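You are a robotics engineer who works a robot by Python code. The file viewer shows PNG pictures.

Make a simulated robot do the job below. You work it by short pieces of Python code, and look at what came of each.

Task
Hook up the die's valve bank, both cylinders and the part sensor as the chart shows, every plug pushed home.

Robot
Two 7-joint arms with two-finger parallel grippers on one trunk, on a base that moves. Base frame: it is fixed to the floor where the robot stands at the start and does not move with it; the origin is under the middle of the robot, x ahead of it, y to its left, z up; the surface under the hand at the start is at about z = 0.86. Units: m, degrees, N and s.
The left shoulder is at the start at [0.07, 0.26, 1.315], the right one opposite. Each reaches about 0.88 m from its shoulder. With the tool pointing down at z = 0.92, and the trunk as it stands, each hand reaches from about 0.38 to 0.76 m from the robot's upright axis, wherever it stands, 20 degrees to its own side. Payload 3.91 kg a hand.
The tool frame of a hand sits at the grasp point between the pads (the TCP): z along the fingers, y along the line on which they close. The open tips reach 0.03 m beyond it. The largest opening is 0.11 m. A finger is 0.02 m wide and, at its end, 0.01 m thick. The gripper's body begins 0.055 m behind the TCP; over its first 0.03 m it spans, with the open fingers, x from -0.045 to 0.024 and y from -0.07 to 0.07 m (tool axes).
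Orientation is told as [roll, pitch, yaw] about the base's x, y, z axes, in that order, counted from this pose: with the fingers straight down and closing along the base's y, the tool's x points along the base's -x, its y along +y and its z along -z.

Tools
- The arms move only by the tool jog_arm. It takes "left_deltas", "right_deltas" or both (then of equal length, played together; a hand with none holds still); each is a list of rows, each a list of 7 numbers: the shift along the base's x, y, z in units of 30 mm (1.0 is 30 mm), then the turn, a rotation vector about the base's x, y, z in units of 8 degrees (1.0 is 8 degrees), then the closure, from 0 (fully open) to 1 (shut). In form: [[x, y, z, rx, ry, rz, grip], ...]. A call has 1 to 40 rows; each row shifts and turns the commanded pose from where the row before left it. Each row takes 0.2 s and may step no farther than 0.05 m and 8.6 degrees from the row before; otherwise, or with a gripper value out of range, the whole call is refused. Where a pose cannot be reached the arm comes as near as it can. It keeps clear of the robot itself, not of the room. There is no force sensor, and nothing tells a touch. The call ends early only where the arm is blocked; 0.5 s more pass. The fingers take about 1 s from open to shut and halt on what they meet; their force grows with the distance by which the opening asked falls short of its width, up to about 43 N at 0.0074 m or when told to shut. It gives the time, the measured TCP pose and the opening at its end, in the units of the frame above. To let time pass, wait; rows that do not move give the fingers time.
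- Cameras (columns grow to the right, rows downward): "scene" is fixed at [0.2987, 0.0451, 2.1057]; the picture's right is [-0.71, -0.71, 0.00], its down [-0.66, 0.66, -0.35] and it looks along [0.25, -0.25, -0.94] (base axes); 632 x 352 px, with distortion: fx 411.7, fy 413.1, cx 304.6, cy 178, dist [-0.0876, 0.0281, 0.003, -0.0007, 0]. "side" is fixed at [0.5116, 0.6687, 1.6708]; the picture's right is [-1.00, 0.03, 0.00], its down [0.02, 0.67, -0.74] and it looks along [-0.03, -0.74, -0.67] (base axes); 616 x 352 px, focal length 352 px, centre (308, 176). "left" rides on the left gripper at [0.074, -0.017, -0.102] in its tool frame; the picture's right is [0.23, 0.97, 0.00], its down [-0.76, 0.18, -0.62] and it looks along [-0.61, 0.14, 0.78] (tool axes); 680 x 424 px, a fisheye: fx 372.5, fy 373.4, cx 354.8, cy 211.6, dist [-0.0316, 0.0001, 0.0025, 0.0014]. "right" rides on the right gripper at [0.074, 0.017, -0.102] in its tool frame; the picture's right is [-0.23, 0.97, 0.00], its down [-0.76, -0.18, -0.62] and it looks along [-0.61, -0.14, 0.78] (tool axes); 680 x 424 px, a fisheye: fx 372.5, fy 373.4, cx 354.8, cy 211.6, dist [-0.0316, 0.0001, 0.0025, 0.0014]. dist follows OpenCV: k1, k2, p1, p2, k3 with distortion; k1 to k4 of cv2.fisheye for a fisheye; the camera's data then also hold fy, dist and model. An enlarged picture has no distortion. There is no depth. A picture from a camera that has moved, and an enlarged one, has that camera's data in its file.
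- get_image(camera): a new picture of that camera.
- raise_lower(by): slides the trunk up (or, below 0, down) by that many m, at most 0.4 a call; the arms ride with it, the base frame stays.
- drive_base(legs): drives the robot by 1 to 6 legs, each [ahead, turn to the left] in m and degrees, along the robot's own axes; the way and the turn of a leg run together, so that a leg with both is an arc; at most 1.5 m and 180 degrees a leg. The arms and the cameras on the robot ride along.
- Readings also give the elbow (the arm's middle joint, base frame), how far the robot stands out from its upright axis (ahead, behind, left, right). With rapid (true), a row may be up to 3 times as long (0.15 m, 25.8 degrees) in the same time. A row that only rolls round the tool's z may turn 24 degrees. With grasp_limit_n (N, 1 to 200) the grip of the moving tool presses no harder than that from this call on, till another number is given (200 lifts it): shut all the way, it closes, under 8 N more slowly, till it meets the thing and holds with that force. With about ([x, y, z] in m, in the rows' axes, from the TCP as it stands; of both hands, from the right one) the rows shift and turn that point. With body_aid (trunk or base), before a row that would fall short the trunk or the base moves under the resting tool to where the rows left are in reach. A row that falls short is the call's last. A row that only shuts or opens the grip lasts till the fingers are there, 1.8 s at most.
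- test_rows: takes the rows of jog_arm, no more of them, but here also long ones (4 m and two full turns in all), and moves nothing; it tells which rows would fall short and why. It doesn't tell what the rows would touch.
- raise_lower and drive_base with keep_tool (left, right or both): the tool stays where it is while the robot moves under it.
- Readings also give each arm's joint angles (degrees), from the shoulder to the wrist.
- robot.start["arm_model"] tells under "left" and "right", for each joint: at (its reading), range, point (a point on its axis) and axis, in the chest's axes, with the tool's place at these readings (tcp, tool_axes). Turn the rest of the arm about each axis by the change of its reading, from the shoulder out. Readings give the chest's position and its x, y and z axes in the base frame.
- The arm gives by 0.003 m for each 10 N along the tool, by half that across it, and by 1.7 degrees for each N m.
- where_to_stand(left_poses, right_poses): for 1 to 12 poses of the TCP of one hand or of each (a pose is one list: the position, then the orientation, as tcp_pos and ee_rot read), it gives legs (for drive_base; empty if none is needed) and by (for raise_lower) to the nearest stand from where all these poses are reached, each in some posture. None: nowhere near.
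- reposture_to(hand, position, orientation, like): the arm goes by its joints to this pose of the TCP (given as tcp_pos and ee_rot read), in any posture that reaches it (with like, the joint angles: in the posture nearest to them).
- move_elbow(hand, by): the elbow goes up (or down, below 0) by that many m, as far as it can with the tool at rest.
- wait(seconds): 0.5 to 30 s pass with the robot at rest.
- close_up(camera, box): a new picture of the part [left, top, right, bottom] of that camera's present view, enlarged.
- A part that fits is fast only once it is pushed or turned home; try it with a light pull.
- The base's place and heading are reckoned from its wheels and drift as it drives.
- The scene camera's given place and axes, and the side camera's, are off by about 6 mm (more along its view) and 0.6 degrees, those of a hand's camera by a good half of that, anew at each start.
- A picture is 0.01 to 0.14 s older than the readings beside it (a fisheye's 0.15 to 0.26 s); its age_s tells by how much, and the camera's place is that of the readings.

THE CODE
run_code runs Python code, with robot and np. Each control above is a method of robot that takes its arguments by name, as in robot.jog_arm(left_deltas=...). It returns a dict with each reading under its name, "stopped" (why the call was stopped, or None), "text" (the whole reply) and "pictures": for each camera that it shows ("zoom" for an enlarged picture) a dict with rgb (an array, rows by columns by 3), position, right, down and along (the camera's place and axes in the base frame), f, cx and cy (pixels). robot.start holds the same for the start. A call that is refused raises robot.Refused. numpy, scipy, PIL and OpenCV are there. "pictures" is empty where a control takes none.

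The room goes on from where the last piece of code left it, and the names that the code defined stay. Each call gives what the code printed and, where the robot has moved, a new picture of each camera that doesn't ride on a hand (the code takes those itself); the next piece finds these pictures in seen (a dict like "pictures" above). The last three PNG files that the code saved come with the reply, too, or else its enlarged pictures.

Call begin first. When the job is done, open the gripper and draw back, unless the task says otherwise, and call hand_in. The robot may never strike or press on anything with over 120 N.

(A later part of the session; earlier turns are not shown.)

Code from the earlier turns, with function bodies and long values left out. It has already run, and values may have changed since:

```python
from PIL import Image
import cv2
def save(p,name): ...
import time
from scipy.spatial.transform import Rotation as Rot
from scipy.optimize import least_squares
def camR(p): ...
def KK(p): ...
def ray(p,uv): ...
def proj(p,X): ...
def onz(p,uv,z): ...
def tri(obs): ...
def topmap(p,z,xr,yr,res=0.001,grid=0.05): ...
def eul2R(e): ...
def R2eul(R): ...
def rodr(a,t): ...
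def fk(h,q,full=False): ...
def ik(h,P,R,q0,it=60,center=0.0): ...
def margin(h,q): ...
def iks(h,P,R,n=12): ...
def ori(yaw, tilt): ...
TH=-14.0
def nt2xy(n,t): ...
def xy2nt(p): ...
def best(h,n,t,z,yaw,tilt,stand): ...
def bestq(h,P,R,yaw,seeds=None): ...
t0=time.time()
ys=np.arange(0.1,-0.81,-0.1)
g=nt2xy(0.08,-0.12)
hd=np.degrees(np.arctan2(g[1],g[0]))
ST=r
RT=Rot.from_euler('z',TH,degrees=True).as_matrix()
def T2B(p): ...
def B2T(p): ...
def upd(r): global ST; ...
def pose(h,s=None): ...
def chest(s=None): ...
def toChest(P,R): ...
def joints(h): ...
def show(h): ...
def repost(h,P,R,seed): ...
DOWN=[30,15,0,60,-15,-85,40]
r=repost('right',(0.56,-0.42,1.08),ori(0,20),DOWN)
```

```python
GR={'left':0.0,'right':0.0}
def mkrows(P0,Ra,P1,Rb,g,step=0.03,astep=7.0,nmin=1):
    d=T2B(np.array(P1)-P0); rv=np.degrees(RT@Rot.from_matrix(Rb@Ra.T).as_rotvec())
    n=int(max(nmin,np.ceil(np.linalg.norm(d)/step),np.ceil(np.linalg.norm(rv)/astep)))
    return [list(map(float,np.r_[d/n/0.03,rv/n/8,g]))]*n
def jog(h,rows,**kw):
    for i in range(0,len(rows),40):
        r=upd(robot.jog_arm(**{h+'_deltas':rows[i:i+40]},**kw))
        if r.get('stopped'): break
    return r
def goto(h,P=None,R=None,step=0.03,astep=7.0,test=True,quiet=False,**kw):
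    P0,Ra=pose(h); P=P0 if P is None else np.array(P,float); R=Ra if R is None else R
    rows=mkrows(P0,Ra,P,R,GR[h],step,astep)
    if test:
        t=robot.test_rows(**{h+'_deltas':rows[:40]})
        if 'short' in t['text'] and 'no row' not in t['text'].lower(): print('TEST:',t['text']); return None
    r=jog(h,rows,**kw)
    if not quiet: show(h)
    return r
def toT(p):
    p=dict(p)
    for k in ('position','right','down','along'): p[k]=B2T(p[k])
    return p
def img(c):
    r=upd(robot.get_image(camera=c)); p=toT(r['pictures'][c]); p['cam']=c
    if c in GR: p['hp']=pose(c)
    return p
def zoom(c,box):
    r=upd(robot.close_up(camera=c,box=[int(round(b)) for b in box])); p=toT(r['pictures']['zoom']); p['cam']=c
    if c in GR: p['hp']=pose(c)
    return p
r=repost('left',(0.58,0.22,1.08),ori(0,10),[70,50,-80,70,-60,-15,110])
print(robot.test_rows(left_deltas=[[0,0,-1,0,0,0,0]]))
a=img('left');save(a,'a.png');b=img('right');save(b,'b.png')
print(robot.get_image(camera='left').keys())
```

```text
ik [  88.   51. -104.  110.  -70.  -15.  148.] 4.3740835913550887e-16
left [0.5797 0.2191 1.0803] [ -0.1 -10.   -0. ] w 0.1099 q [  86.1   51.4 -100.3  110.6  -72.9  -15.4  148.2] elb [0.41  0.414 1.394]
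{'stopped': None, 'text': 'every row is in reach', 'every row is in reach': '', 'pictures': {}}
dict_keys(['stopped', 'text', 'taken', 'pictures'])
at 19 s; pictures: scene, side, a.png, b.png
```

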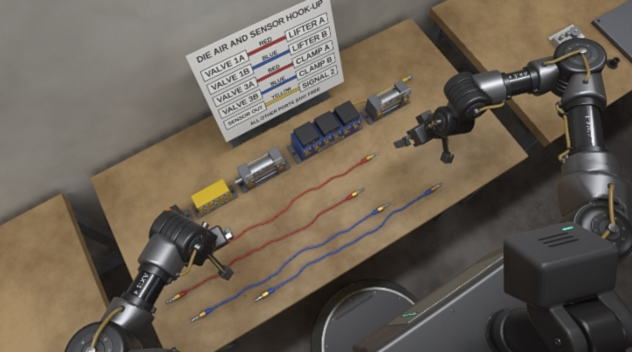

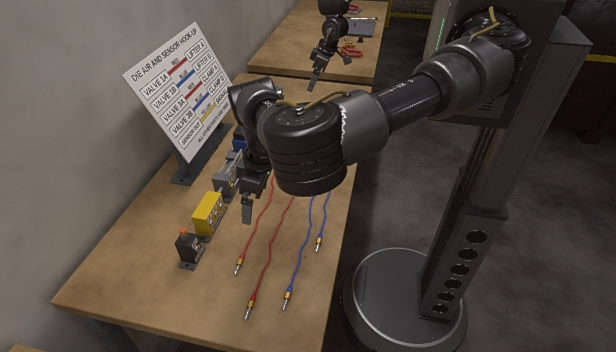

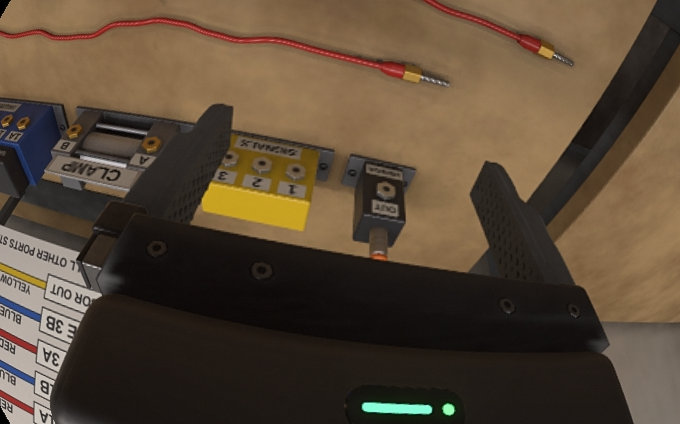

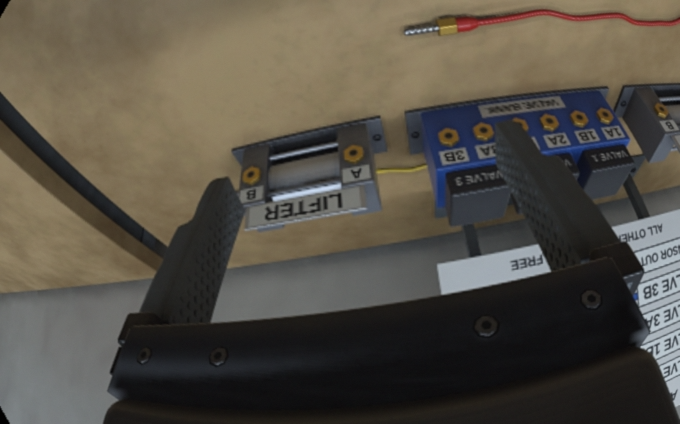

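```python
def goto(h,P=None,R=None,step=0.03,astep=7.0,test=True,quiet=False,**kw):
    P0,Ra=pose(h); P=P0 if P is None else np.array(P,float); R=Ra if R is None else R
    rows=mkrows(P0,Ra,P,R,GR[h],step,astep)
    if test:
        t=robot.test_rows(**{h+'_deltas':rows[:40]})
        if 'every row is in reach' not in t['text']: print('TEST:',t['text']); return None
    r=jog(h,rows,**kw)
    if not quiet: show(h)
    return r
def zbox(c,u,v,hf): return zoom(c,[u-hf,v-hf,u+hf,v+hf])
z1=zbox('right',450,135,50); z2=zbox('left',385,190,50); z3=zbox('left',210,140,50)
for z in (z1,z2,z3): print({k:v for k,v in z.items() if k!='rgb'},z['rgb'].shape)
print({k:v for k,v in a.items() if k!='rgb'})
for p in (a,b):
    P,R=p['hp']; print(R.T@(p['position']-P), R.T@camR(p))
save(z1,'a.png');save(z2,'b.png');save(z3,'c.png')
```

```text
{'position': array([ 0.4557, -0.4033,  1.1498]), 'right': array([0.216 , 0.9731, 0.0807]), 'down': array([ 0.5018, -0.1816,  0.8457]), 'along': array([ 0.8376, -0.1422, -0.5275]), 'f': 2190.0, 'cx': -268.2, 'cy': 831.0, 'age_s': 0.192, 'cam': 'right', 'hp': (array([ 0.5601, -0.4216,  1.08  ]), array([[-0.9391,  0.004 ,  0.3437],
       [ 0.0049,  1.    ,  0.0017],
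       [-0.3437,  0.0033, -0.9391]]))} (680, 680, 3)
{'position': array([0.4914, 0.2042, 1.1667]), 'right': array([-0.224 ,  0.9737, -0.0413]), 'down': array([0.6407, 0.1791, 0.7467]), 'along': array([ 0.7344,  0.1409, -0.6639]), 'f': 2462.8, 'cx': 133.0, 'cy': 487.8, 'age_s': 0.203, 'cam': 'left', 'hp': (array([0.5797, 0.2191, 1.0803]), array([[-0.9848,  0.0003,  0.1736],
       [ 0.    ,  1.    , -0.0017],
       [-0.1736, -0.0017, -0.9848]]))} (680, 680, 3)
{'position': array([0.4914, 0.2042, 1.1667]), 'right': array([-0.224 ,  0.9737, -0.0413]), 'down': array([0.6407, 0.1791, 0.7467]), 'along': array([ 0.7344,  0.1409, -0.6639]), 'f': 1943.8, 'cx': 1187.0, 'cy': 767.1, 'age_s': 0.203, 'cam': 'left', 'hp': (array([0.5797, 0.2191, 1.0803]), array([[-0.9848,  0.0003,  0.1736],
       [ 0.    ,  1.    , -0.0017],
       [-0.1736, -0.0017, -0.9848]]))} (680, 680, 3)
{'position': array([0.4914, 0.2042, 1.1667]), 'right': array([-0.224 ,  0.9737, -0.0413]), 'down': array([0.6407, 0.1791, 0.7467]), 'along': array([ 0.7344,  0.1409, -0.6639]), 'f': 372.5, 'cx': 354.8, 'cy': 211.6, 'fy': 373.4, 'dist': array([-0.0316,  0.0001,  0.0025,  0.0014]), 'model': 'fisheye', 'age_s': 0.203, 'cam': 'left', 'hp': (array([0.5797, 0.2191, 1.0803]), array([[-0.9848,  0.0003,  0.1736],
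       [ 0.    ,  1.    , -0.0017],
       [-0.1736, -0.0017, -0.9848]]))}
[ 0.072  -0.015  -0.1004] [[ 0.2278 -0.7606 -0.608 ]
 [ 0.9737  0.178   0.1422]
 [ 0.0001 -0.6244  0.7811]]
[ 0.0742  0.0181 -0.1014] [[-0.2258 -0.7628 -0.606 ]
 [ 0.9742 -0.1768 -0.1405]
 [ 0.0001 -0.622   0.783 ]]
at 19 s; pictures: a.png, b.png, c.png
```

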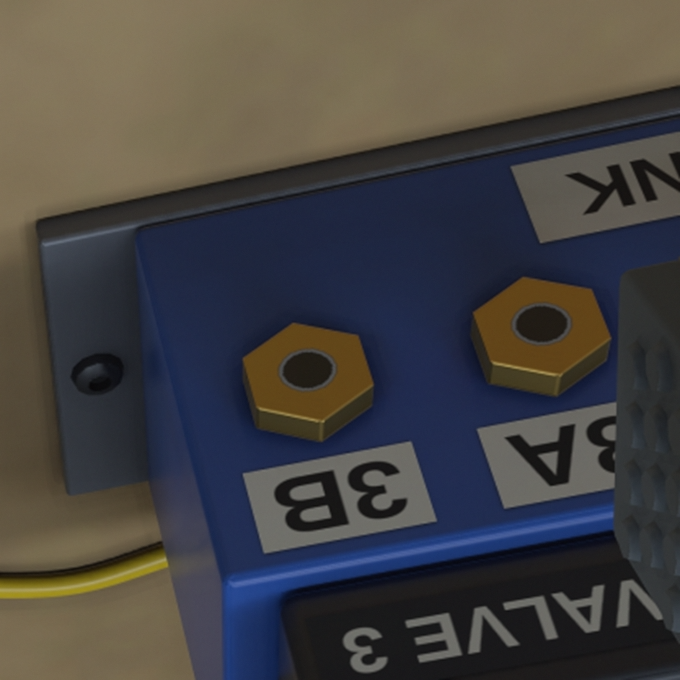

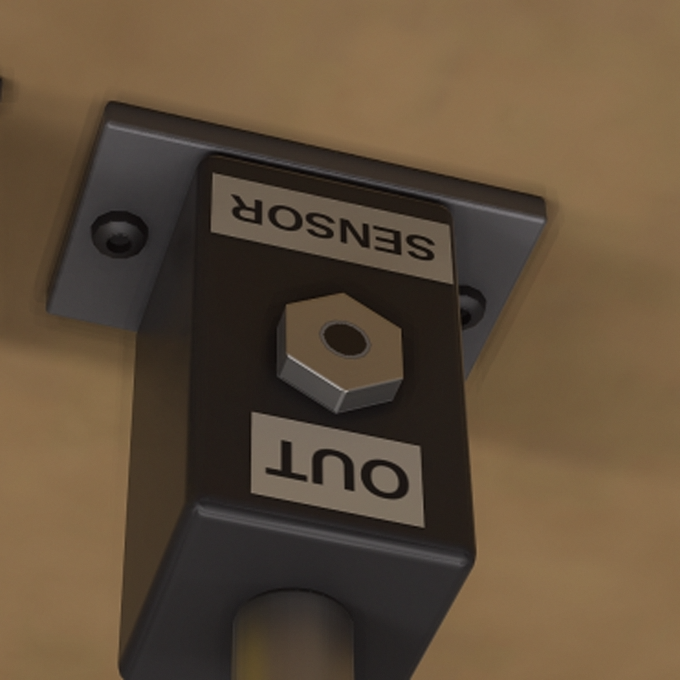

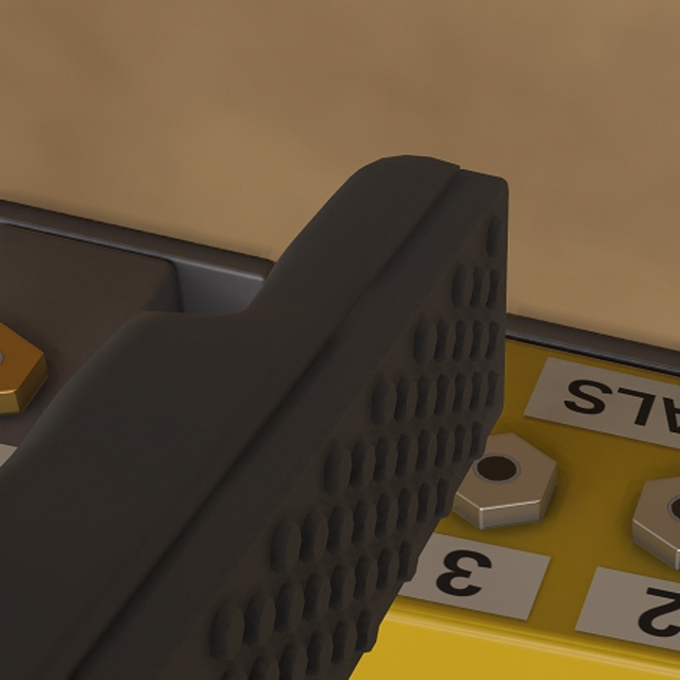

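```python
def gray(p): return cv2.cvtColor(p['rgb'],cv2.COLOR_RGB2GRAY).astype(np.float32)
def findhole(z,uv,dpx,maxd=120):
    g=cv2.GaussianBlur(z['rgb'].max(2).astype(np.float32),(0,0),1.0); bestc=None
    for th in (35,45,55,65,80,95,110):
        m=(g<th).astype(np.uint8)
        cs,_=cv2.findContours(m,cv2.RETR_LIST,cv2.CHAIN_APPROX_NONE)
        for c in cs:
            if len(c)<20: continue
            (x,y),(w,h),an=cv2.fitEllipse(c); A=cv2.contourArea(c)
            if not(0.7*dpx<max(w,h)<1.35*dpx) or min(w,h)<0.25*dpx: continue
            d=np.hypot(x-uv[0],y-uv[1])
            if d>maxd: continue
            ca,sa=np.cos(np.radians(an)),np.sin(np.radians(an)); q=c[:,0,:]-[x,y]
            rr=np.hypot((q@[ca,sa])/(w/2),(q@[-sa,ca])/(h/2)); e=rr.std()
            if e>0.045 or m[int(y),int(x)]==0: continue
            sc=e+d/2000
            if bestc is None or sc<bestc[0]: bestc=(sc,x,y,w,h,an)
    return None if bestc is None else np.array(bestc[1:])
CAM0={}
def zoomat(c,X,half=0.025,base=None,minh=20):
    p=base or img(c); uv=proj(p,X)[0]; d=np.linalg.norm(np.array(X)-p['position'])
    hf=max(minh,half/d*p['f']); H,W=p['rgb'].shape[:2]
    if not(5<uv[0]<W-5 and 5<uv[1]<H-5): return None
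    return zoom(c,[max(0,uv[0]-hf),max(0,uv[1]-hf),min(W,uv[0]+hf),min(H,uv[1]+hf)])
print(findhole(z1,(308,370),50),findhole(z1,(540,325),50),findhole(z2,(345,340),50))
for nm,p,uv in [('3B',b,(448,136)),('3A',b,(484,130)),('2A',b,(549,121)),('1B',b,(579,118)),('1A',b,(606,116)),('LA',b,(353,152)),('LB',b,(251,175)),('CB',b,(660,109)),('S',a,(386,189)),('G1',a,(295,171)),('G2',a,(262,163)),('CA',a,(150,143)),('CB',a,(74,131)),('1A',a,(24,123))]:
    o,d=ray(p,uv); print(nm,o+d*(0.738-o[0])/d[0])
goto('right',(0.62,-0.36,1.0),ori(0,10)); b2=img('right');save(b2,'b.png')
goto('left',(0.62,0.12,1.0),ori(0,10)); a2=img('left');save(a2,'a.png')
```

```text
[307.1354 369.5771  33.2243  46.6602  85.2311] [541.0585 323.6253  40.8635  59.4456  89.305 ] [344.5242 339.2827  36.8938  55.5558 112.6363]
3B [ 0.738  -0.3499  0.9046]
3A [ 0.738  -0.3116  0.9048]
2A [ 0.738  -0.2369  0.9062]
1B [ 0.738  -0.1988  0.9078]
1A [ 0.738  -0.1616  0.9099]
LA [ 0.738  -0.4473  0.9017]
LB [ 0.738  -0.5607  0.9019]
CB [ 0.738  -0.0699  0.9088]
S [0.738  0.2815 0.9069]
G1 [0.738  0.1911 0.9063]
G2 [0.738  0.1578 0.9035]
CA [0.738  0.0345 0.902 ]
CB [ 0.738  -0.0737  0.901 ]
1A [ 0.738  -0.1695  0.8987]
right [ 0.6195 -0.3589  1.    ] [ -0.2 -10.3   0.1] w 0.1099 q [  79.4   31.2 -105.3   93.8  -64.7  -19.4  150. ] elb [ 0.475 -0.553  1.347]
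left [0.6229 0.1213 0.9988] [ 0.  -9.9 -0. ] w 0.1099 q [  76.9   33.2 -102.    93.4  -66.   -20.4  148.3] elb [0.478 0.319 1.342]
at 23 s; pictures: scene, side, b.png, a.png
```

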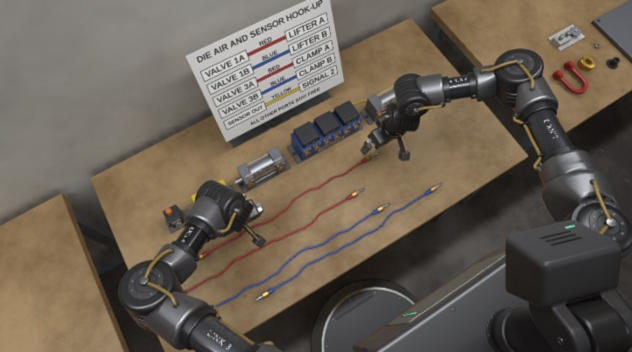

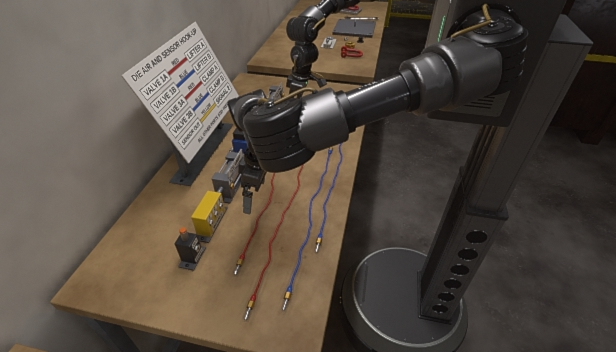

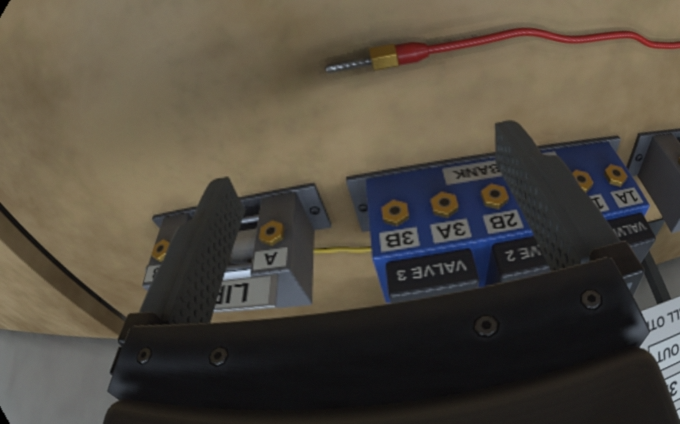

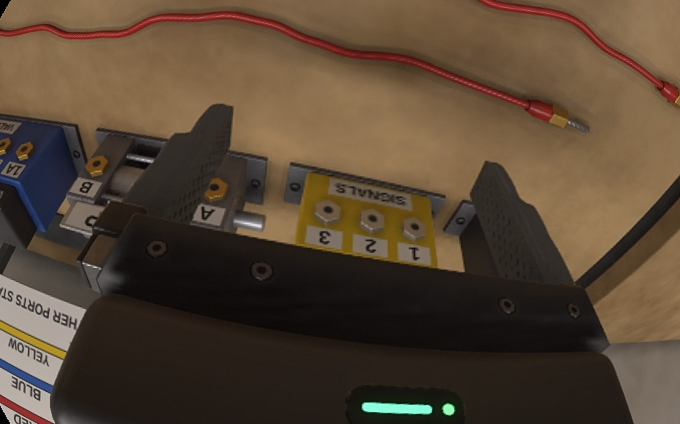

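```python
PORT={}
for nm,o in {'3B':[(b,(448,136)),(b2,(395,211))],'3A':[(b,(484,130)),(b2,(444,202))],'LA':[(b,(353,152)),(b2,(271,231))],'1A':[(b,(606,116)),(b2,(616,174))],'G2':[(a,(262,163)),(a2,(372,219))],'CA':[(a,(150,143)),(a2,(216,187))],'CB':[(a,(74,131)),(a2,(97,164))]}.items(): print(nm,tri(o))
```

```text
3B (array([ 0.7336, -0.3509,  0.9097]), [1.0, 1.0])
3A (array([ 0.7282, -0.315 ,  0.9144]), [0.8, 0.8])
LA (array([ 0.7288, -0.4457,  0.9116]), [1.3, 1.3])
1A (array([0.944 , 0.0146, 0.7349]), [0.1, 0.1])
G2 (array([0.7383, 0.1578, 0.903 ]), [0.2, 0.2])
CA (array([0.729 , 0.0406, 0.9098]), [1.4, 1.4])
CB (array([ 0.7394, -0.075 ,  0.8984]), [1.0, 1.0])
at 23 s; pictures: none, as the robot has not moved
```

```python
PORT={'LB':-0.558,'LA':-0.446,'3B':-0.351,'3A':-0.314,'2B':-0.277,'2A':-0.240,'1B':-0.203,'1A':-0.167,'CB':-0.073,'CA':0.037,'G3':0.123,'G2':0.158,'G1':0.192,'S':0.282}
PORT={k:np.array([0.735,v,0.906]) for k,v in PORT.items()}
VIEWS=[]
def survey(h,names=None,maxd=0.012):
    base=img(h); obs={}
    for k,X in PORT.items():
        if names and k not in names: continue
        d=np.linalg.norm(X-base['position'])
        if d>0.45: continue
        uv=proj(base,X)[0]
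        if not(60<uv[0]<620 and 25<uv[1]<280): continue
        z=zoomat(h,X,0.03,base)
        if z is None: continue
        dep=(X-z['position'])@z['along']; u=proj(z,X)[0]
        sc=z['f']/dep*np.sqrt(d/dep)
        e=findhole(z,u,0.0072*sc,maxd*sc)
        if e is not None:
            obs[k]=np.array([(e[0]-z['cx'])/z['f'],(e[1]-z['cy'])/z['f']])
    V={'h':h,'pos':base['position'],'R':camR(base),'hp':pose(h),'q':joints(h),'chest':chest(),'obs':obs,'img':base}
    print(h,list(obs)); return V
plan=[((0.62,-0.36,1.0),0,10),((0.60,-0.47,1.0),10,20),((0.58,-0.50,1.04),45,15),((0.62,-0.48,1.0),60,30),((0.56,-0.30,1.0),0,30),((0.60,-0.25,1.06),20,5),((0.63,-0.18,1.0),15,20),((0.60,-0.36,0.98),-20,35)]
for P,y,tl in plan:
    if goto('right',P,ori(y,tl)) is not None: VIEWS.append(survey('right'))
goto('right',(0.58,-0.42,1.02),ori(0,20))
for P,y,tl in plan:
    P=(P[0],-0.24-P[1],P[2])
    if goto('left',P,ori(-y,tl)) is not None: VIEWS.append(survey('left'))
goto('left',(0.58,0.2,1.02),ori(0,20))
```

```text
right [ 0.6211 -0.3601  1.0013] [ 0.1 -9.7 -0. ] w 0.1099 q [  79.1   31.3 -105.3   93.1  -64.3  -18.8  149.2] elb [ 0.477 -0.554  1.349]
right ['LB', 'LA', '3B', '3A', '2B', '1B', '1A']
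right [ 0.5972 -0.4693  0.9974] [  0.  -19.7  10.2] w 0.1099 q [  76.3   52.1 -107.4  103.3  -47.   -26.   122.4] elb [ 0.392 -0.666  1.355]
right ['LA', '3B', '2A']
right [ 0.5815 -0.5008  1.0409] [ -0.  -15.3  44.9] w 0.1099 q [  83.7   58.3 -108.   102.5  -52.4   -7.4   85.5] elb [ 0.367 -0.691  1.39 ]
right ['LB', 'LA', '3B', '3A', '2B']
right [ 0.6189 -0.4798  1.0004] [ -0.  -29.9  60. ] w 0.1099 q [  76.5   56.2 -109.6   89.7  -32.7    6.9   62.2] elb [ 0.37  -0.681  1.356]
right ['LB', 'LA', '3B', '3A', '2B', '2A', '1B']
right [ 0.5616 -0.3001  0.9998] [ -0.1 -29.8   0.1] w 0.1099 q [  71.3   27.5 -104.   114.2  -71.7  -54.1  172.3] elb [ 0.472 -0.531  1.299]
right ['LB', '3B', '3A', '2B', '2A', '1B', 'CB']
right [ 0.6004 -0.2491  1.0616] [-0.2 -5.2 20. ] w 0.1099 q [  86.6   18.  -105.1   96.   -71.6   -9.4  146.8] elb [ 0.514 -0.472  1.392]
right ['LA', '3A', '2B', '2A', '1B', '1A', 'CB']
right [ 0.6297 -0.1803  1.0012] [  0.2 -20.   14.8] w 0.1099 q [  79.1   10.5 -108.4   88.8  -59.   -27.8  149.5] elb [ 0.515 -0.421  1.34 ]
right ['3B', '3A', '2A', '1B', '1A', 'CB', 'CA']
right [ 0.6011 -0.3591  0.9782] [  0.2 -35.1 -19.9] w 0.1099 q [ 52.7  31.  -78.  102.1 -82.2 -67.4 171.7] elb [ 0.421 -0.553  1.223]
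right ['LA', '3B', '2B', '2A']
right [ 0.5779 -0.4193  1.0198] [ -0.1 -20.   -0.1] w 0.1099 q [ 64.6  46.9 -83.5 111.1 -72.9 -37.6 146.1] elb [ 0.399 -0.638  1.303]
left [0.6186 0.1204 0.999 ] [ -0.  -10.   -0.1] w 0.1099 q [  77.1   33.7 -101.8   95.   -66.6  -20.9  149.4] elb [0.475 0.322 1.339]
left ['CB', 'CA', 'G3', 'G2', 'G1']
left [0.601  0.2298 1.0017] [ -0.1 -20.1  -9.8] w 0.1099 q [  74.7   54.4 -103.4  104.6  -49.4  -26.8  122.5] elb [0.388 0.429 1.347]
left ['CB', 'G3', 'G2', 'G1', 'S']
left [0.5759 0.2605 1.0389] [  0.1 -15.2 -45.3] w 0.1099 q [  82.6   60.6 -105.9  104.5  -53.8   -8.3   85.6] elb [0.364 0.452 1.381]
left ['G3', 'G2', 'G1']
left [0.6234 0.2381 1.0011] [ -0.1 -29.6 -60.1] w 0.1099 q [  75.3   57.6 -106.7   90.1  -34.8    6.4   61.7] elb [0.376 0.443 1.356]
left ['CA', 'G3', 'G2', 'G1', 'S']
left [0.5577 0.0618 1.0008] [ -0.4 -30.2   0.3] w 0.1099 q [ 66.   30.2 -96.6 115.8 -77.2 -56.8 172.2] elb [0.465 0.301 1.278]
left ['1B', '1A', 'CA', 'G3', 'G2', 'G1']
left [0.6004 0.0082 1.0595] [  0.5  -4.8 -20.3] w 0.1099 q [  86.1   19.1 -104.2   96.6  -72.6   -9.8  147.2] elb [0.52  0.232 1.389]
left ['CB', 'CA', 'G2', 'G1']
left [ 0.6308 -0.0606  0.9982] [ -0.2 -20.2 -14.7] w 0.1099 q [  78.3   11.8 -107.    89.9  -60.3  -29.3  150.1] elb [0.521 0.183 1.335]
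left ['3B', '3A', '2B', '1A', 'CB', 'G3']
left [0.6045 0.1044 0.982 ] [  0.1 -33.4  16.4] w 0.1099 q [ 55.   30.8 -79.9 103.2 -83.3 -64.2 172.5] elb [0.438 0.305 1.23 ]
left ['CB', 'G3', 'G2', 'G1', 'S']
left [0.5812 0.1999 1.0198] [ -0.1 -20.1   0. ] w 0.1099 q [ 60.   51.2 -77.3 110.6 -72.2 -37.4 140.3] elb [0.384 0.414 1.295]
at 50 s; pictures: scene, side, 191_zoom.png, 192_zoom.png, 193_zoom.png
```

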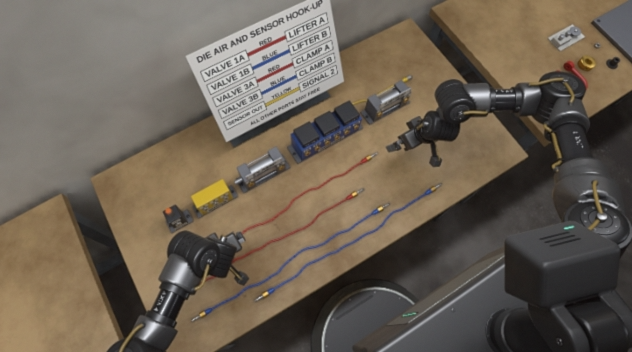

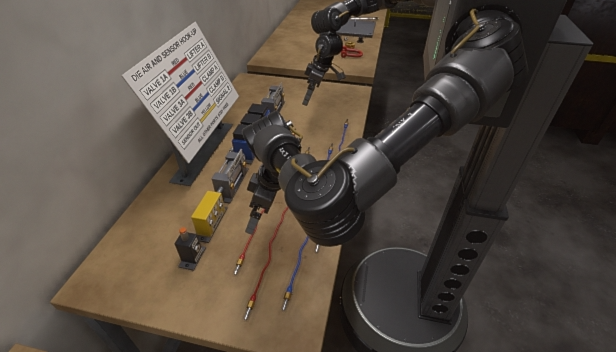

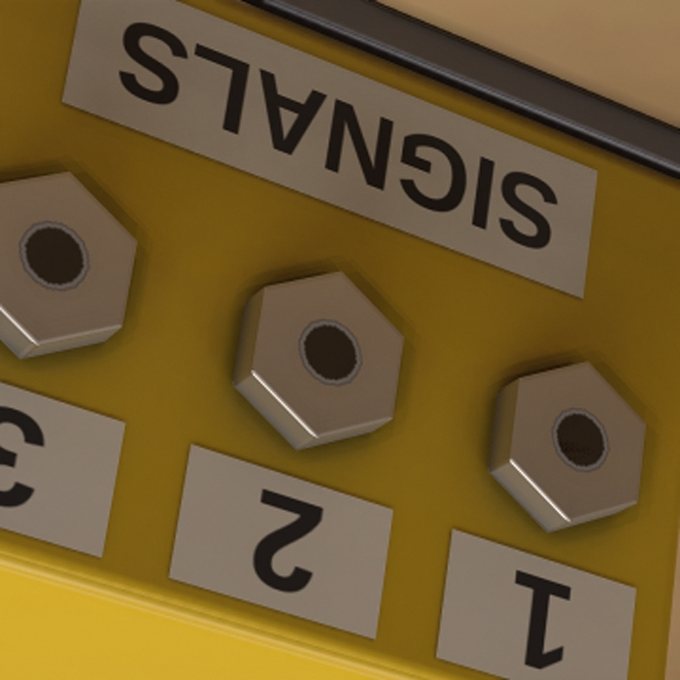

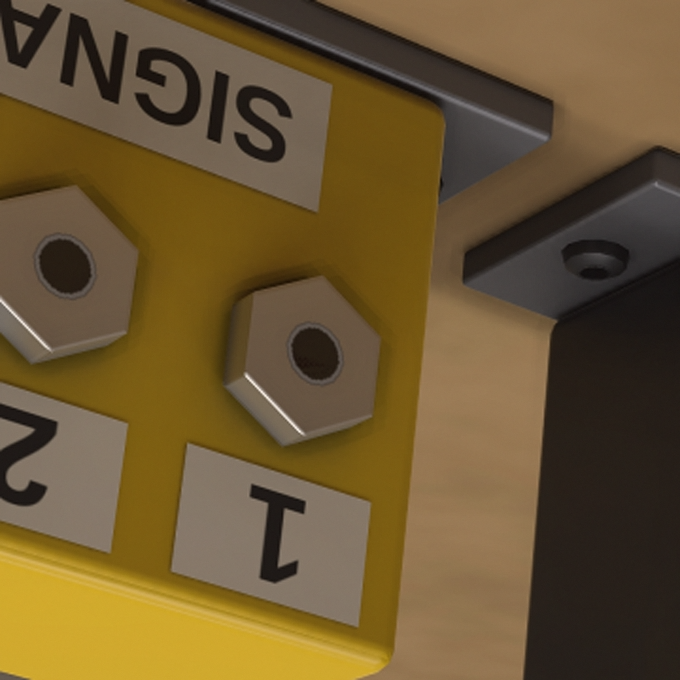

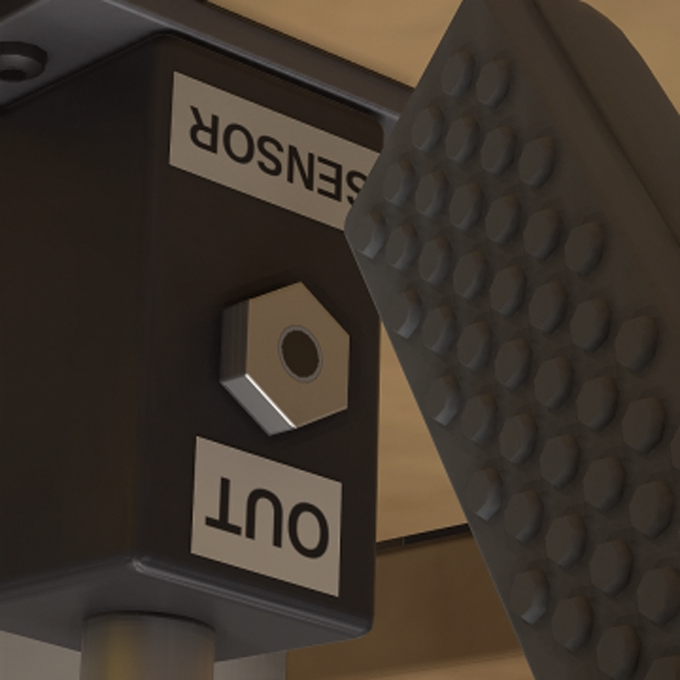

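```python
M0={}
for h in GR:
    ts=[];rs=[]
    for V in VIEWS:
        if V['h']!=h: continue
        P,R=V['hp']; ts.append(R.T@(V['pos']-P)); rs.append(R.T@V['R'])
    Rm=Rot.from_matrix(rs).mean(); M0[h]=(np.mean(ts,0),Rm.as_matrix())
    print(h,M0[h][0],np.std(ts,0),np.degrees((Rot.from_matrix(rs)*Rm.inv()).as_rotvec()).std(0))
def handfromcam(h,pos,Rc):
    R=Rc@M0[h][1].T; return pos-R@M0[h][0],R
def avgpose(A,B,w=0.5):
    return (1-w)*A[0]+w*B[0], Rot.from_matrix([A[1],B[1]]).mean([1-w,w]).as_matrix()
names=list(PORT)
def BA(w,sp=0.001,sr=0.0025,verbose=True):
    HP=[avgpose(V['hp'],handfromcam(V['h'],V['pos'],V['R']),w) for V in VIEWS]
    nP=len(names)
    def unpack(x):
        X={k:x[3*i:3*i+3] for i,k in enumerate(names)}
        m={'left':x[3*nP:3*nP+6],'right':x[3*nP+6:3*nP+12]}
        return X,m,x[3*nP+12:].reshape(-1,6)
    def res(x):
        X,m,dv=unpack(x);out=[]
        for V,(P,R),d in zip(VIEWS,HP,dv):
            h=V['h'];R2=Rot.from_rotvec(d[3:]).as_matrix()@R;P2=P+d[:3]
            c=P2+R2@(M0[h][0]+m[h][:3]);Rc=R2@Rot.from_rotvec(m[h][3:]).as_matrix()@M0[h][1]
            for k,o in V['obs'].items():
                v=Rc.T@(X[k]-c); out+=list((v[:2]/v[2]-o)/0.0006)
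        out+=list((dv/[sp,sp,sp,sr,sr,sr]).ravel())
        for h in m: out+=list(m[h]/[.003,.003,.003,.006,.006,.006])
        return np.array(out)
    x0=np.r_[np.concatenate([PORT[k] for k in names]),np.zeros(12+6*len(VIEWS))]
    s=least_squares(res,x0,loss='soft_l1',f_scale=2,x_scale=0.001)
    X,m,dv=unpack(s.x); no=sum(2*len(V['obs']) for V in VIEWS)
    print('w',w,'cost',s.cost,'pix rms',s.fun[:no].std(),np.abs(s.fun[:no]).max(),'dv',dv[:,:3].std(0)*1000,np.degrees(dv[:,3:]).std(0))
    cov=np.linalg.inv(s.jac.T@s.jac); sd=np.sqrt(np.diag(cov))
    if verbose:
        for i,k in enumerate(names): print(k,X[k],sd[3*i:3*i+3]*1000)
        for i,h in enumerate(m): print(h,m[h][:3]*1000,np.degrees(m[h][3:]),sd[3*nP+6*i:3*nP+6*i+3]*1000)
    return X,m
for w in (0,1): BA(w,verbose=False)
X,m=BA(0.5)
```

```text
left [ 0.0738 -0.0163 -0.1012] [0.0006 0.0006 0.0008] [0.0946 0.049  0.0623]
right [ 0.0744  0.0169 -0.1013] [0.0006 0.0005 0.0008] [0.0789 0.0557 0.0503]
w 0 cost 235.33945048014613 pix rms 5.86528898294407 71.63626751672805 dv [1.07   0.9862 0.6721] [0.1423 0.0422 0.1079]
w 1 cost 236.89393651282563 pix rms 5.8491166983341545 71.42744403096438 dv [1.2081 1.0303 0.527 ] [0.1631 0.0418 0.109 ]
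w 0.5 cost 233.81938697838035 pix rms 5.858130113660411 71.54622758795458 dv [1.0857 0.9824 0.5274] [0.1505 0.039  0.1076]
LB [ 0.723  -0.5537  0.9108] [1.1643 1.1685 1.8155]
LA [ 0.7248 -0.445   0.9109] [0.9121 1.1141 1.6764]
3B [ 0.726  -0.3507  0.9112] [0.8425 1.0531 1.6103]
3A [ 0.7266 -0.3146  0.9112] [0.8266 1.0325 1.5976]
2B [ 0.7271 -0.2765  0.9112] [0.8198 1.0068 1.5873]
2A [ 0.7274 -0.2404  0.9114] [0.8521 0.99   1.5903]
1B [ 0.7292 -0.2022  0.9105] [0.8583 0.9759 1.5909]
1A [ 0.7294 -0.1663  0.9108] [0.8467 0.9672 1.5852]
CB [ 0.7305 -0.0723  0.9113] [0.9176 0.9838 1.5936]
CA [0.7322 0.035  0.9115] [0.9255 1.0456 1.6092]
G3 [0.7338 0.1214 0.9114] [0.8583 1.1168 1.6315]
G2 [0.7344 0.1552 0.9114] [0.869  1.1425 1.6538]
G1 [0.7351 0.1889 0.9114] [0.899  1.1627 1.6844]
S [0.7366 0.2791 0.9115] [1.1338 1.205  1.8119]
left [-0.2777 -1.9426 -6.786 ] [ 0.1115  0.0638 -0.1619] [1.2831 1.1714 1.6563]
right [ 4.4045 -1.181   1.3561] [-0.1541 -0.169  -0.0851] [1.3032 1.1603 1.5565]
at 50 s; pictures: none, as the robot has not moved
```

```python
for V in VIEWS:
    h=V['h'];P,R=V['hp'];c=P+R@(M0[h][0]+m[h][:3]);Rc=R@Rot.from_rotvec(m[h][3:]).as_matrix()@M0[h][1]
    s=h+' '
    for k,o in list(V['obs'].items()):
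        v=Rc.T@(X[k]-c); e=(v[:2]/v[2]-o)*v[2]*1000; s+='%s(%.1f,%.1f) '%(k,*e)
        if np.abs(e).max()>7: del V['obs'][k]
    print(s, V['chest'][0])
X,m=BA(0.5)
```

```text
right LB(1.0,-0.9) LA(0.8,-1.0) 3B(0.5,-1.2) 3A(0.5,-1.2) 2B(0.4,-1.3) 1B(-0.3,-1.2) 1A(-0.3,-1.3)  [ 0.0791 -0.1199  1.4223]
right LA(-0.6,0.3) 3B(-0.5,0.3) 2A(-0.5,0.3)  [ 0.0801 -0.12    1.4259]
right LB(0.1,0.2) LA(0.6,0.4) 3B(1.1,0.5) 3A(1.1,0.5) 2B(1.2,0.6)  [ 0.0799 -0.1203  1.4259]
right LB(-0.1,0.3) LA(-0.4,0.0) 3B(-0.5,-0.1) 3A(-0.6,-0.2) 2B(-0.7,-0.2) 2A(-0.6,-0.3) 1B(18.0,7.2)  [ 0.0808 -0.1208  1.4216]
right LB(3.1,1.0) 3B(2.5,1.1) 3A(2.5,1.1) 2B(2.4,1.1) 2A(2.4,1.1) 1B(2.1,0.8) CB(2.2,0.9)  [ 0.0797 -0.1205  1.4203]
right LA(0.5,0.0) 3A(0.6,0.7) 2B(0.7,1.0) 2A(0.7,1.1) 1B(0.6,1.6) 1A(0.6,1.7) CB(0.6,2.2)  [ 0.08   -0.1188  1.4243]
right 3B(-3.5,-0.5) 3A(-3.1,-0.6) 2A(-2.6,-1.3) 1B(-2.2,-1.6) 1A(-2.1,-1.9) CB(-1.6,-2.6) CA(-1.5,-3.3)  [ 0.0814 -0.1184  1.4198]
right LA(-1.8,-0.7) 3B(-2.0,-0.4) 2B(-2.3,-0.2) 2A(-2.3,0.0)  [ 0.0789 -0.1207  1.4215]
left CB(0.0,2.7) CA(-0.6,2.5) G3(-1.0,2.3) G2(-1.1,2.3) G1(-1.3,2.3)  [ 0.0797 -0.1215  1.4194]
left CB(-0.2,-1.2) G3(0.4,-0.7) G2(0.5,-0.6) G1(0.7,-0.6) S(0.8,-0.4)  [ 0.0806 -0.1199  1.4195]
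left G3(0.5,0.7) G2(0.4,0.8) G1(0.2,0.8)  [ 0.0794 -0.1193  1.418 ]
left CA(1.3,-0.8) G3(1.1,-1.0) G2(1.1,-1.0) G1(1.1,-1.1) S(1.1,-1.3)  [ 0.08   -0.1197  1.4177]
left 1B(-1.7,-0.2) 1A(-1.9,-0.2) CA(-2.2,-0.4) G3(-2.6,-0.6) G2(-2.8,-0.7) G1(-3.0,-0.9)  [ 0.0794 -0.1196  1.4181]
left CB(0.5,0.3) CA(0.5,0.0) G2(0.5,-0.2) G1(0.6,-0.2)  [ 0.08   -0.1197  1.4226]
left 3B(-1.2,-2.0) 3A(-1.1,-1.9) 2B(-1.0,-1.6) 1A(-0.3,-1.1) CB(-0.1,-0.7) G3(0.8,0.4)  [ 0.0799 -0.1198  1.4198]
left CB(-0.3,0.2) G3(0.4,-0.0) G2(0.5,-0.0) G1(0.5,-0.1) S(0.6,-0.2)  [ 0.0809 -0.1202  1.42  ]
w 0.5 cost 32.34709211259395 pix rms 0.1632302847353639 0.5764315657833669 dv [1.0293 0.9479 0.5263] [0.148  0.0411 0.1009]
LB [ 0.7235 -0.5539  0.9104] [1.1545 1.1537 1.8128]
LA [ 0.7252 -0.4451  0.9106] [0.902  1.1018 1.674 ]
3B [ 0.7266 -0.3505  0.9107] [0.8337 1.0446 1.6079]
3A [ 0.7271 -0.3143  0.9107] [0.8181 1.0257 1.5948]
2B [ 0.7276 -0.2762  0.9107] [0.8112 1.0014 1.5839]
2A [ 0.7281 -0.24    0.9107] [0.8411 0.9858 1.5862]
1B [ 0.7287 -0.2019  0.9108] [0.844  0.9725 1.5837]
1A [ 0.7291 -0.1659  0.911 ] [0.8362 0.9645 1.5794]
CB [ 0.7302 -0.0722  0.9114] [0.9108 0.9821 1.5892]
CA [0.7319 0.0349 0.9115] [0.9202 1.0455 1.6046]
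G3 [0.7336 0.1212 0.9114] [0.8562 1.1173 1.6265]
G2 [0.7343 0.1549 0.9114] [0.8688 1.1429 1.6484]
G1 [0.7349 0.1887 0.9114] [0.8998 1.1628 1.6788]
S [0.7365 0.2788 0.9114] [1.1343 1.2038 1.8057]
left [-0.38   -2.1024 -6.5299] [ 0.1167  0.0673 -0.172 ] [1.2757 1.1728 1.6513]
right [ 4.0193 -0.9797  1.1791] [-0.1263 -0.0612 -0.0782] [1.2853 1.1523 1.5454]
at 50 s; pictures: none, as the robot has not moved
```

```python
PORT=dict(X); MT={h:(M0[h][0]+m[h][:3],Rot.from_rotvec(m[h][3:]).as_matrix()@M0[h][1]) for h in GR}
def grip(h,g,**kw):
    GR[h]=float(g); r=jog(h,[[0,0,0,0,0,0,GR[h]]],**kw); return ST[h+'_gripper_width']
def w2g(w): return float(np.clip(1-w/0.11,0,1))
def intool(p):
    q=dict(p); h=p['cam']; q['position']=MT[h][0]; q['right'],q['down'],q['along']=MT[h][1].T; return q
def cal(p):
    h=p['cam']; q=dict(p); P,R=avgpose(p['hp'],handfromcam(h,p['position'],camR(p)),0.5)
    q['position']=P+R@MT[h][0]; q['right'],q['down'],q['along']=(R@MT[h][1]).T; q['hp']=(P,R); return q
def mark(p,pts,col=(0,255,0),im=None,r=3):
    im=np.ascontiguousarray(p['rgb'].copy()) if im is None else im
    for u in proj(p,pts): cv2.circle(im,(int(round(u[0]*16)),int(round(u[1]*16))),r*16,col,1,cv2.LINE_AA,4)
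    return im
def bright(im,g=0.6): return (255*(im/255.)**g).astype(np.uint8)
FZ={}
def fingerzoom(h,w):
    out=[]
    base=intool(img(h))
    for sgn in (-1,1):
        uv=proj(base,[0,sgn*w/2,0.022])[0]; z=zbox(h,uv[0],uv[1],50); zt=intool(z)
        pts=[[x,sgn*w/2,zz] for x in (-.01,.01) for zz in (0.03,0.02,0.01)]
        zt['rgb']=bright(zt['rgb']); FZ[(h,round(w,3),sgn)]=zt; out.append(mark(zt,pts))
    return np.hstack(out)
Image.fromarray(fingerzoom('right',0.1099)).save('a.png')
w=grip('right',w2g(0.03)); print(w); Image.fromarray(fingerzoom('right',w)).save('b.png')
save(img('right'),'c.png')
```

```text
0.0304
at 51 s; pictures: scene, side, a.png, b.png, c.png
```

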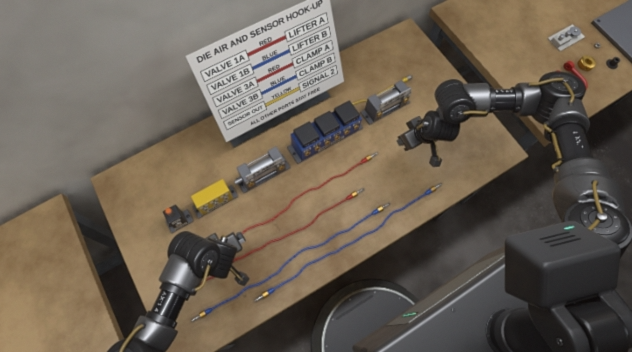

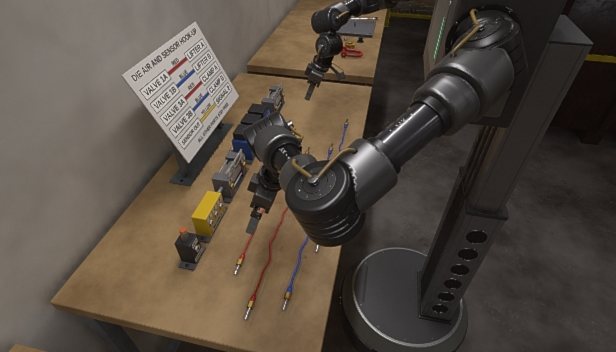

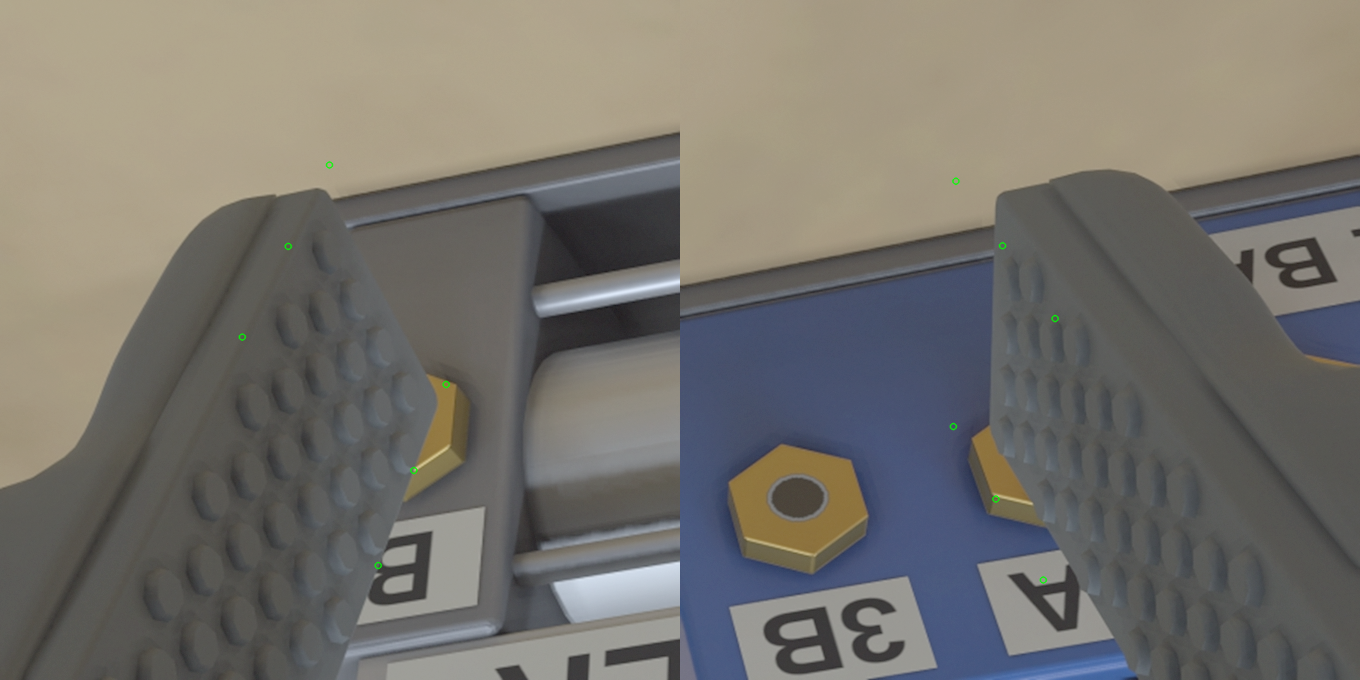

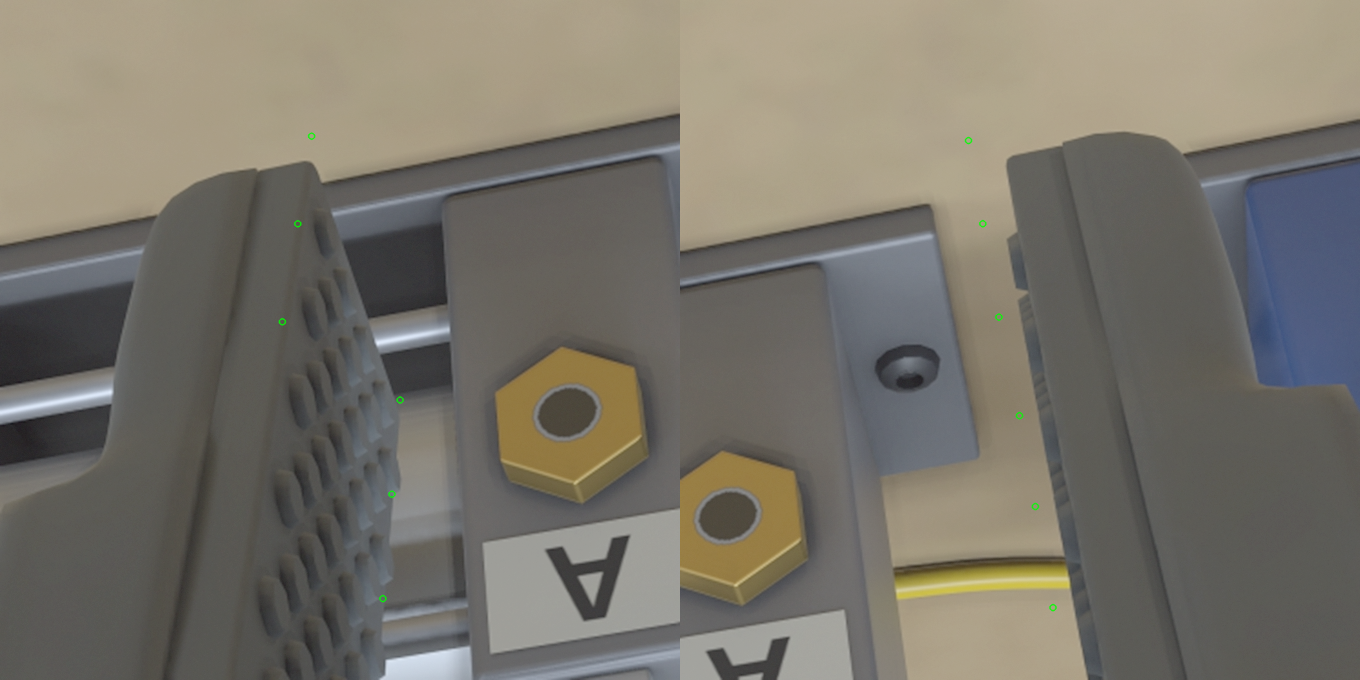

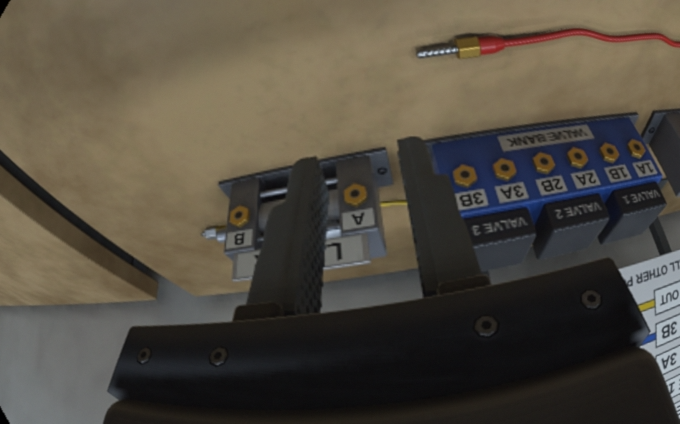

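```python
def shifted(p,d): q=dict(p); q['position']=p['position']-np.array(d); return q
def corner(h,sgn,uv1,uv2,w2):
    return tri([(shifted(FZ[(h,0.11,sgn)],[0,sgn*0.1099/2,0]),uv1),(shifted(FZ[(h,round(w2,3),sgn)],[0,sgn*w2/2,0]),uv2)])
print(corner('right',-1,(325,189),(313,162),w),corner('right',1,(317,195),(327,157),w))
def ony(p,uv,y):
    o,d=ray(p,uv); return o+d*(y-o[1])/d[1]
print(ony(FZ[('right',0.11,-1)],(437,402),-0.0555),ony(FZ[('right',0.11,-1)],(325,189),-0.0555))
Image.fromarray(fingerzoom('left',0.1099)).save('a.png')
wl=grip('left',w2g(0.03)); print(wl); Image.fromarray(fingerzoom('left',wl)).save('b.png')
```

```text
(array([0.0095, 0.0002, 0.0276]), [0.0, 0.0]) (array([0.0096, 0.0021, 0.0277]), [0.0, 0.0])
[-0.0105 -0.0555  0.0286] [ 0.0088 -0.0555  0.0289]
0.0303
at 52 s; pictures: scene, side, a.png, b.png
```

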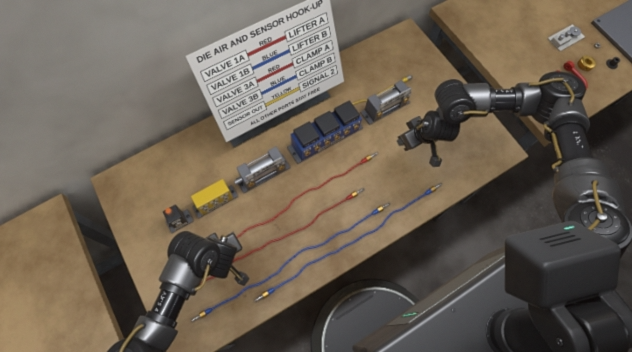

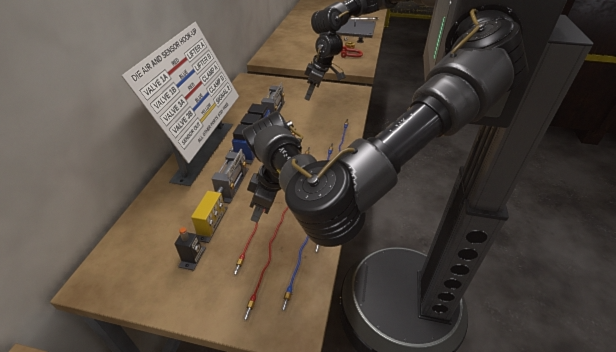

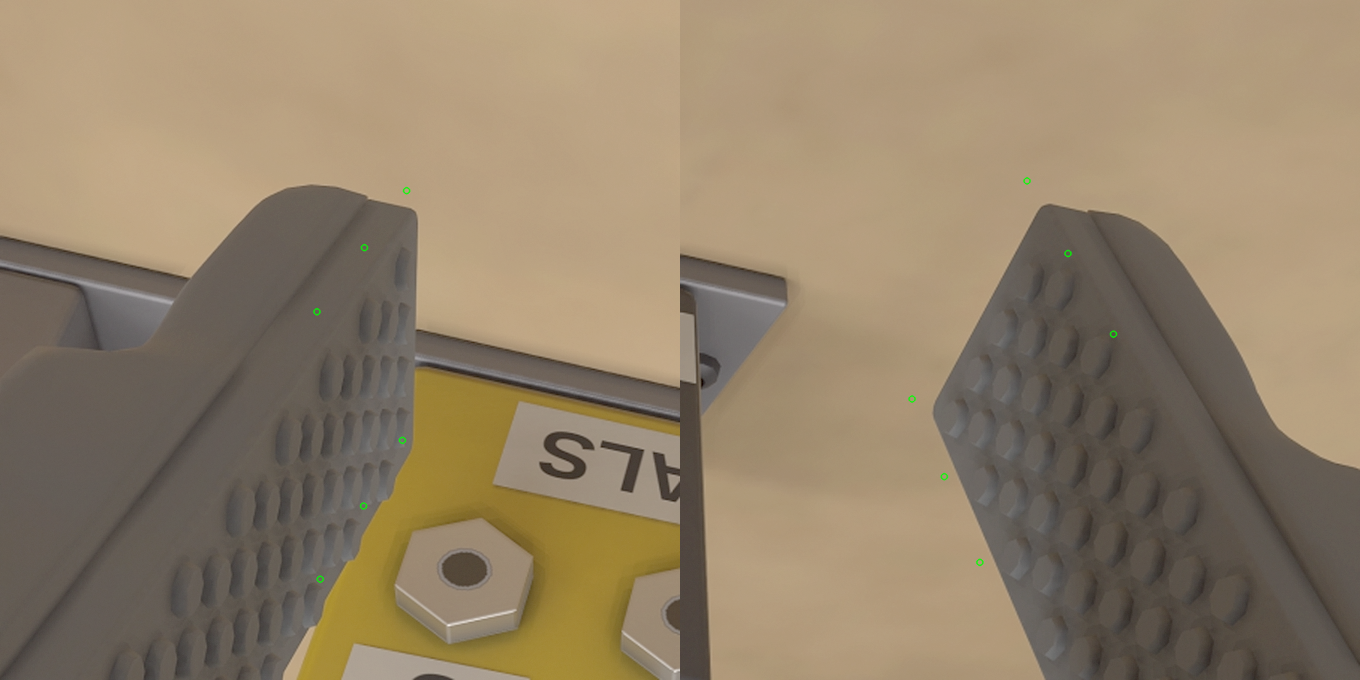

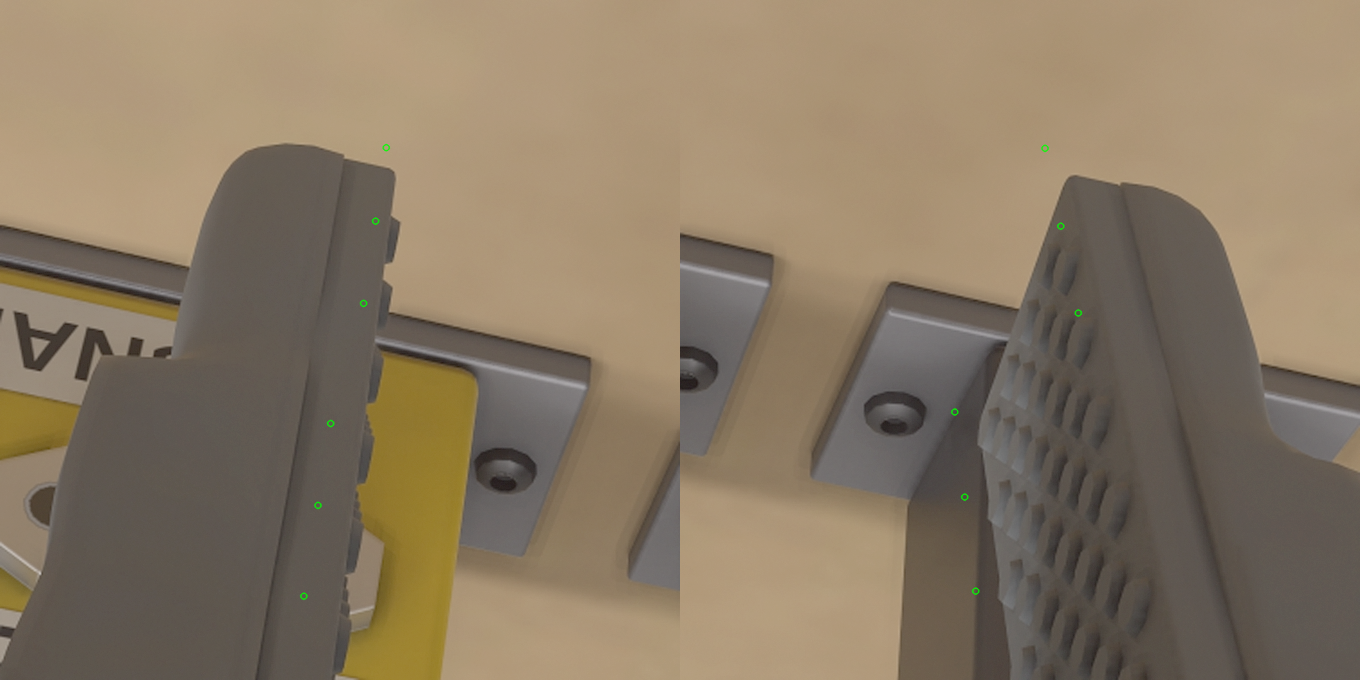

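```python
cl=[corner('left',-1,(417,210),(395,171),wl),corner('left',1,(366,205),(392,175),wl)]
cr=[corner('right',-1,(325,189),(313,162),w),corner('right',1,(317,195),(327,157),w)]
print(cl,cr)
```

```text
[(array([0.0088, 0.0008, 0.0297]), [0.1, 0.1]), (array([0.0086, 0.0022, 0.0299]), [0.1, 0.1])] [(array([0.0095, 0.0002, 0.0276]), [0.0, 0.0]), (array([0.0096, 0.0021, 0.0277]), [0.0, 0.0])]
at 52 s; pictures: none, as the robot has not moved
```

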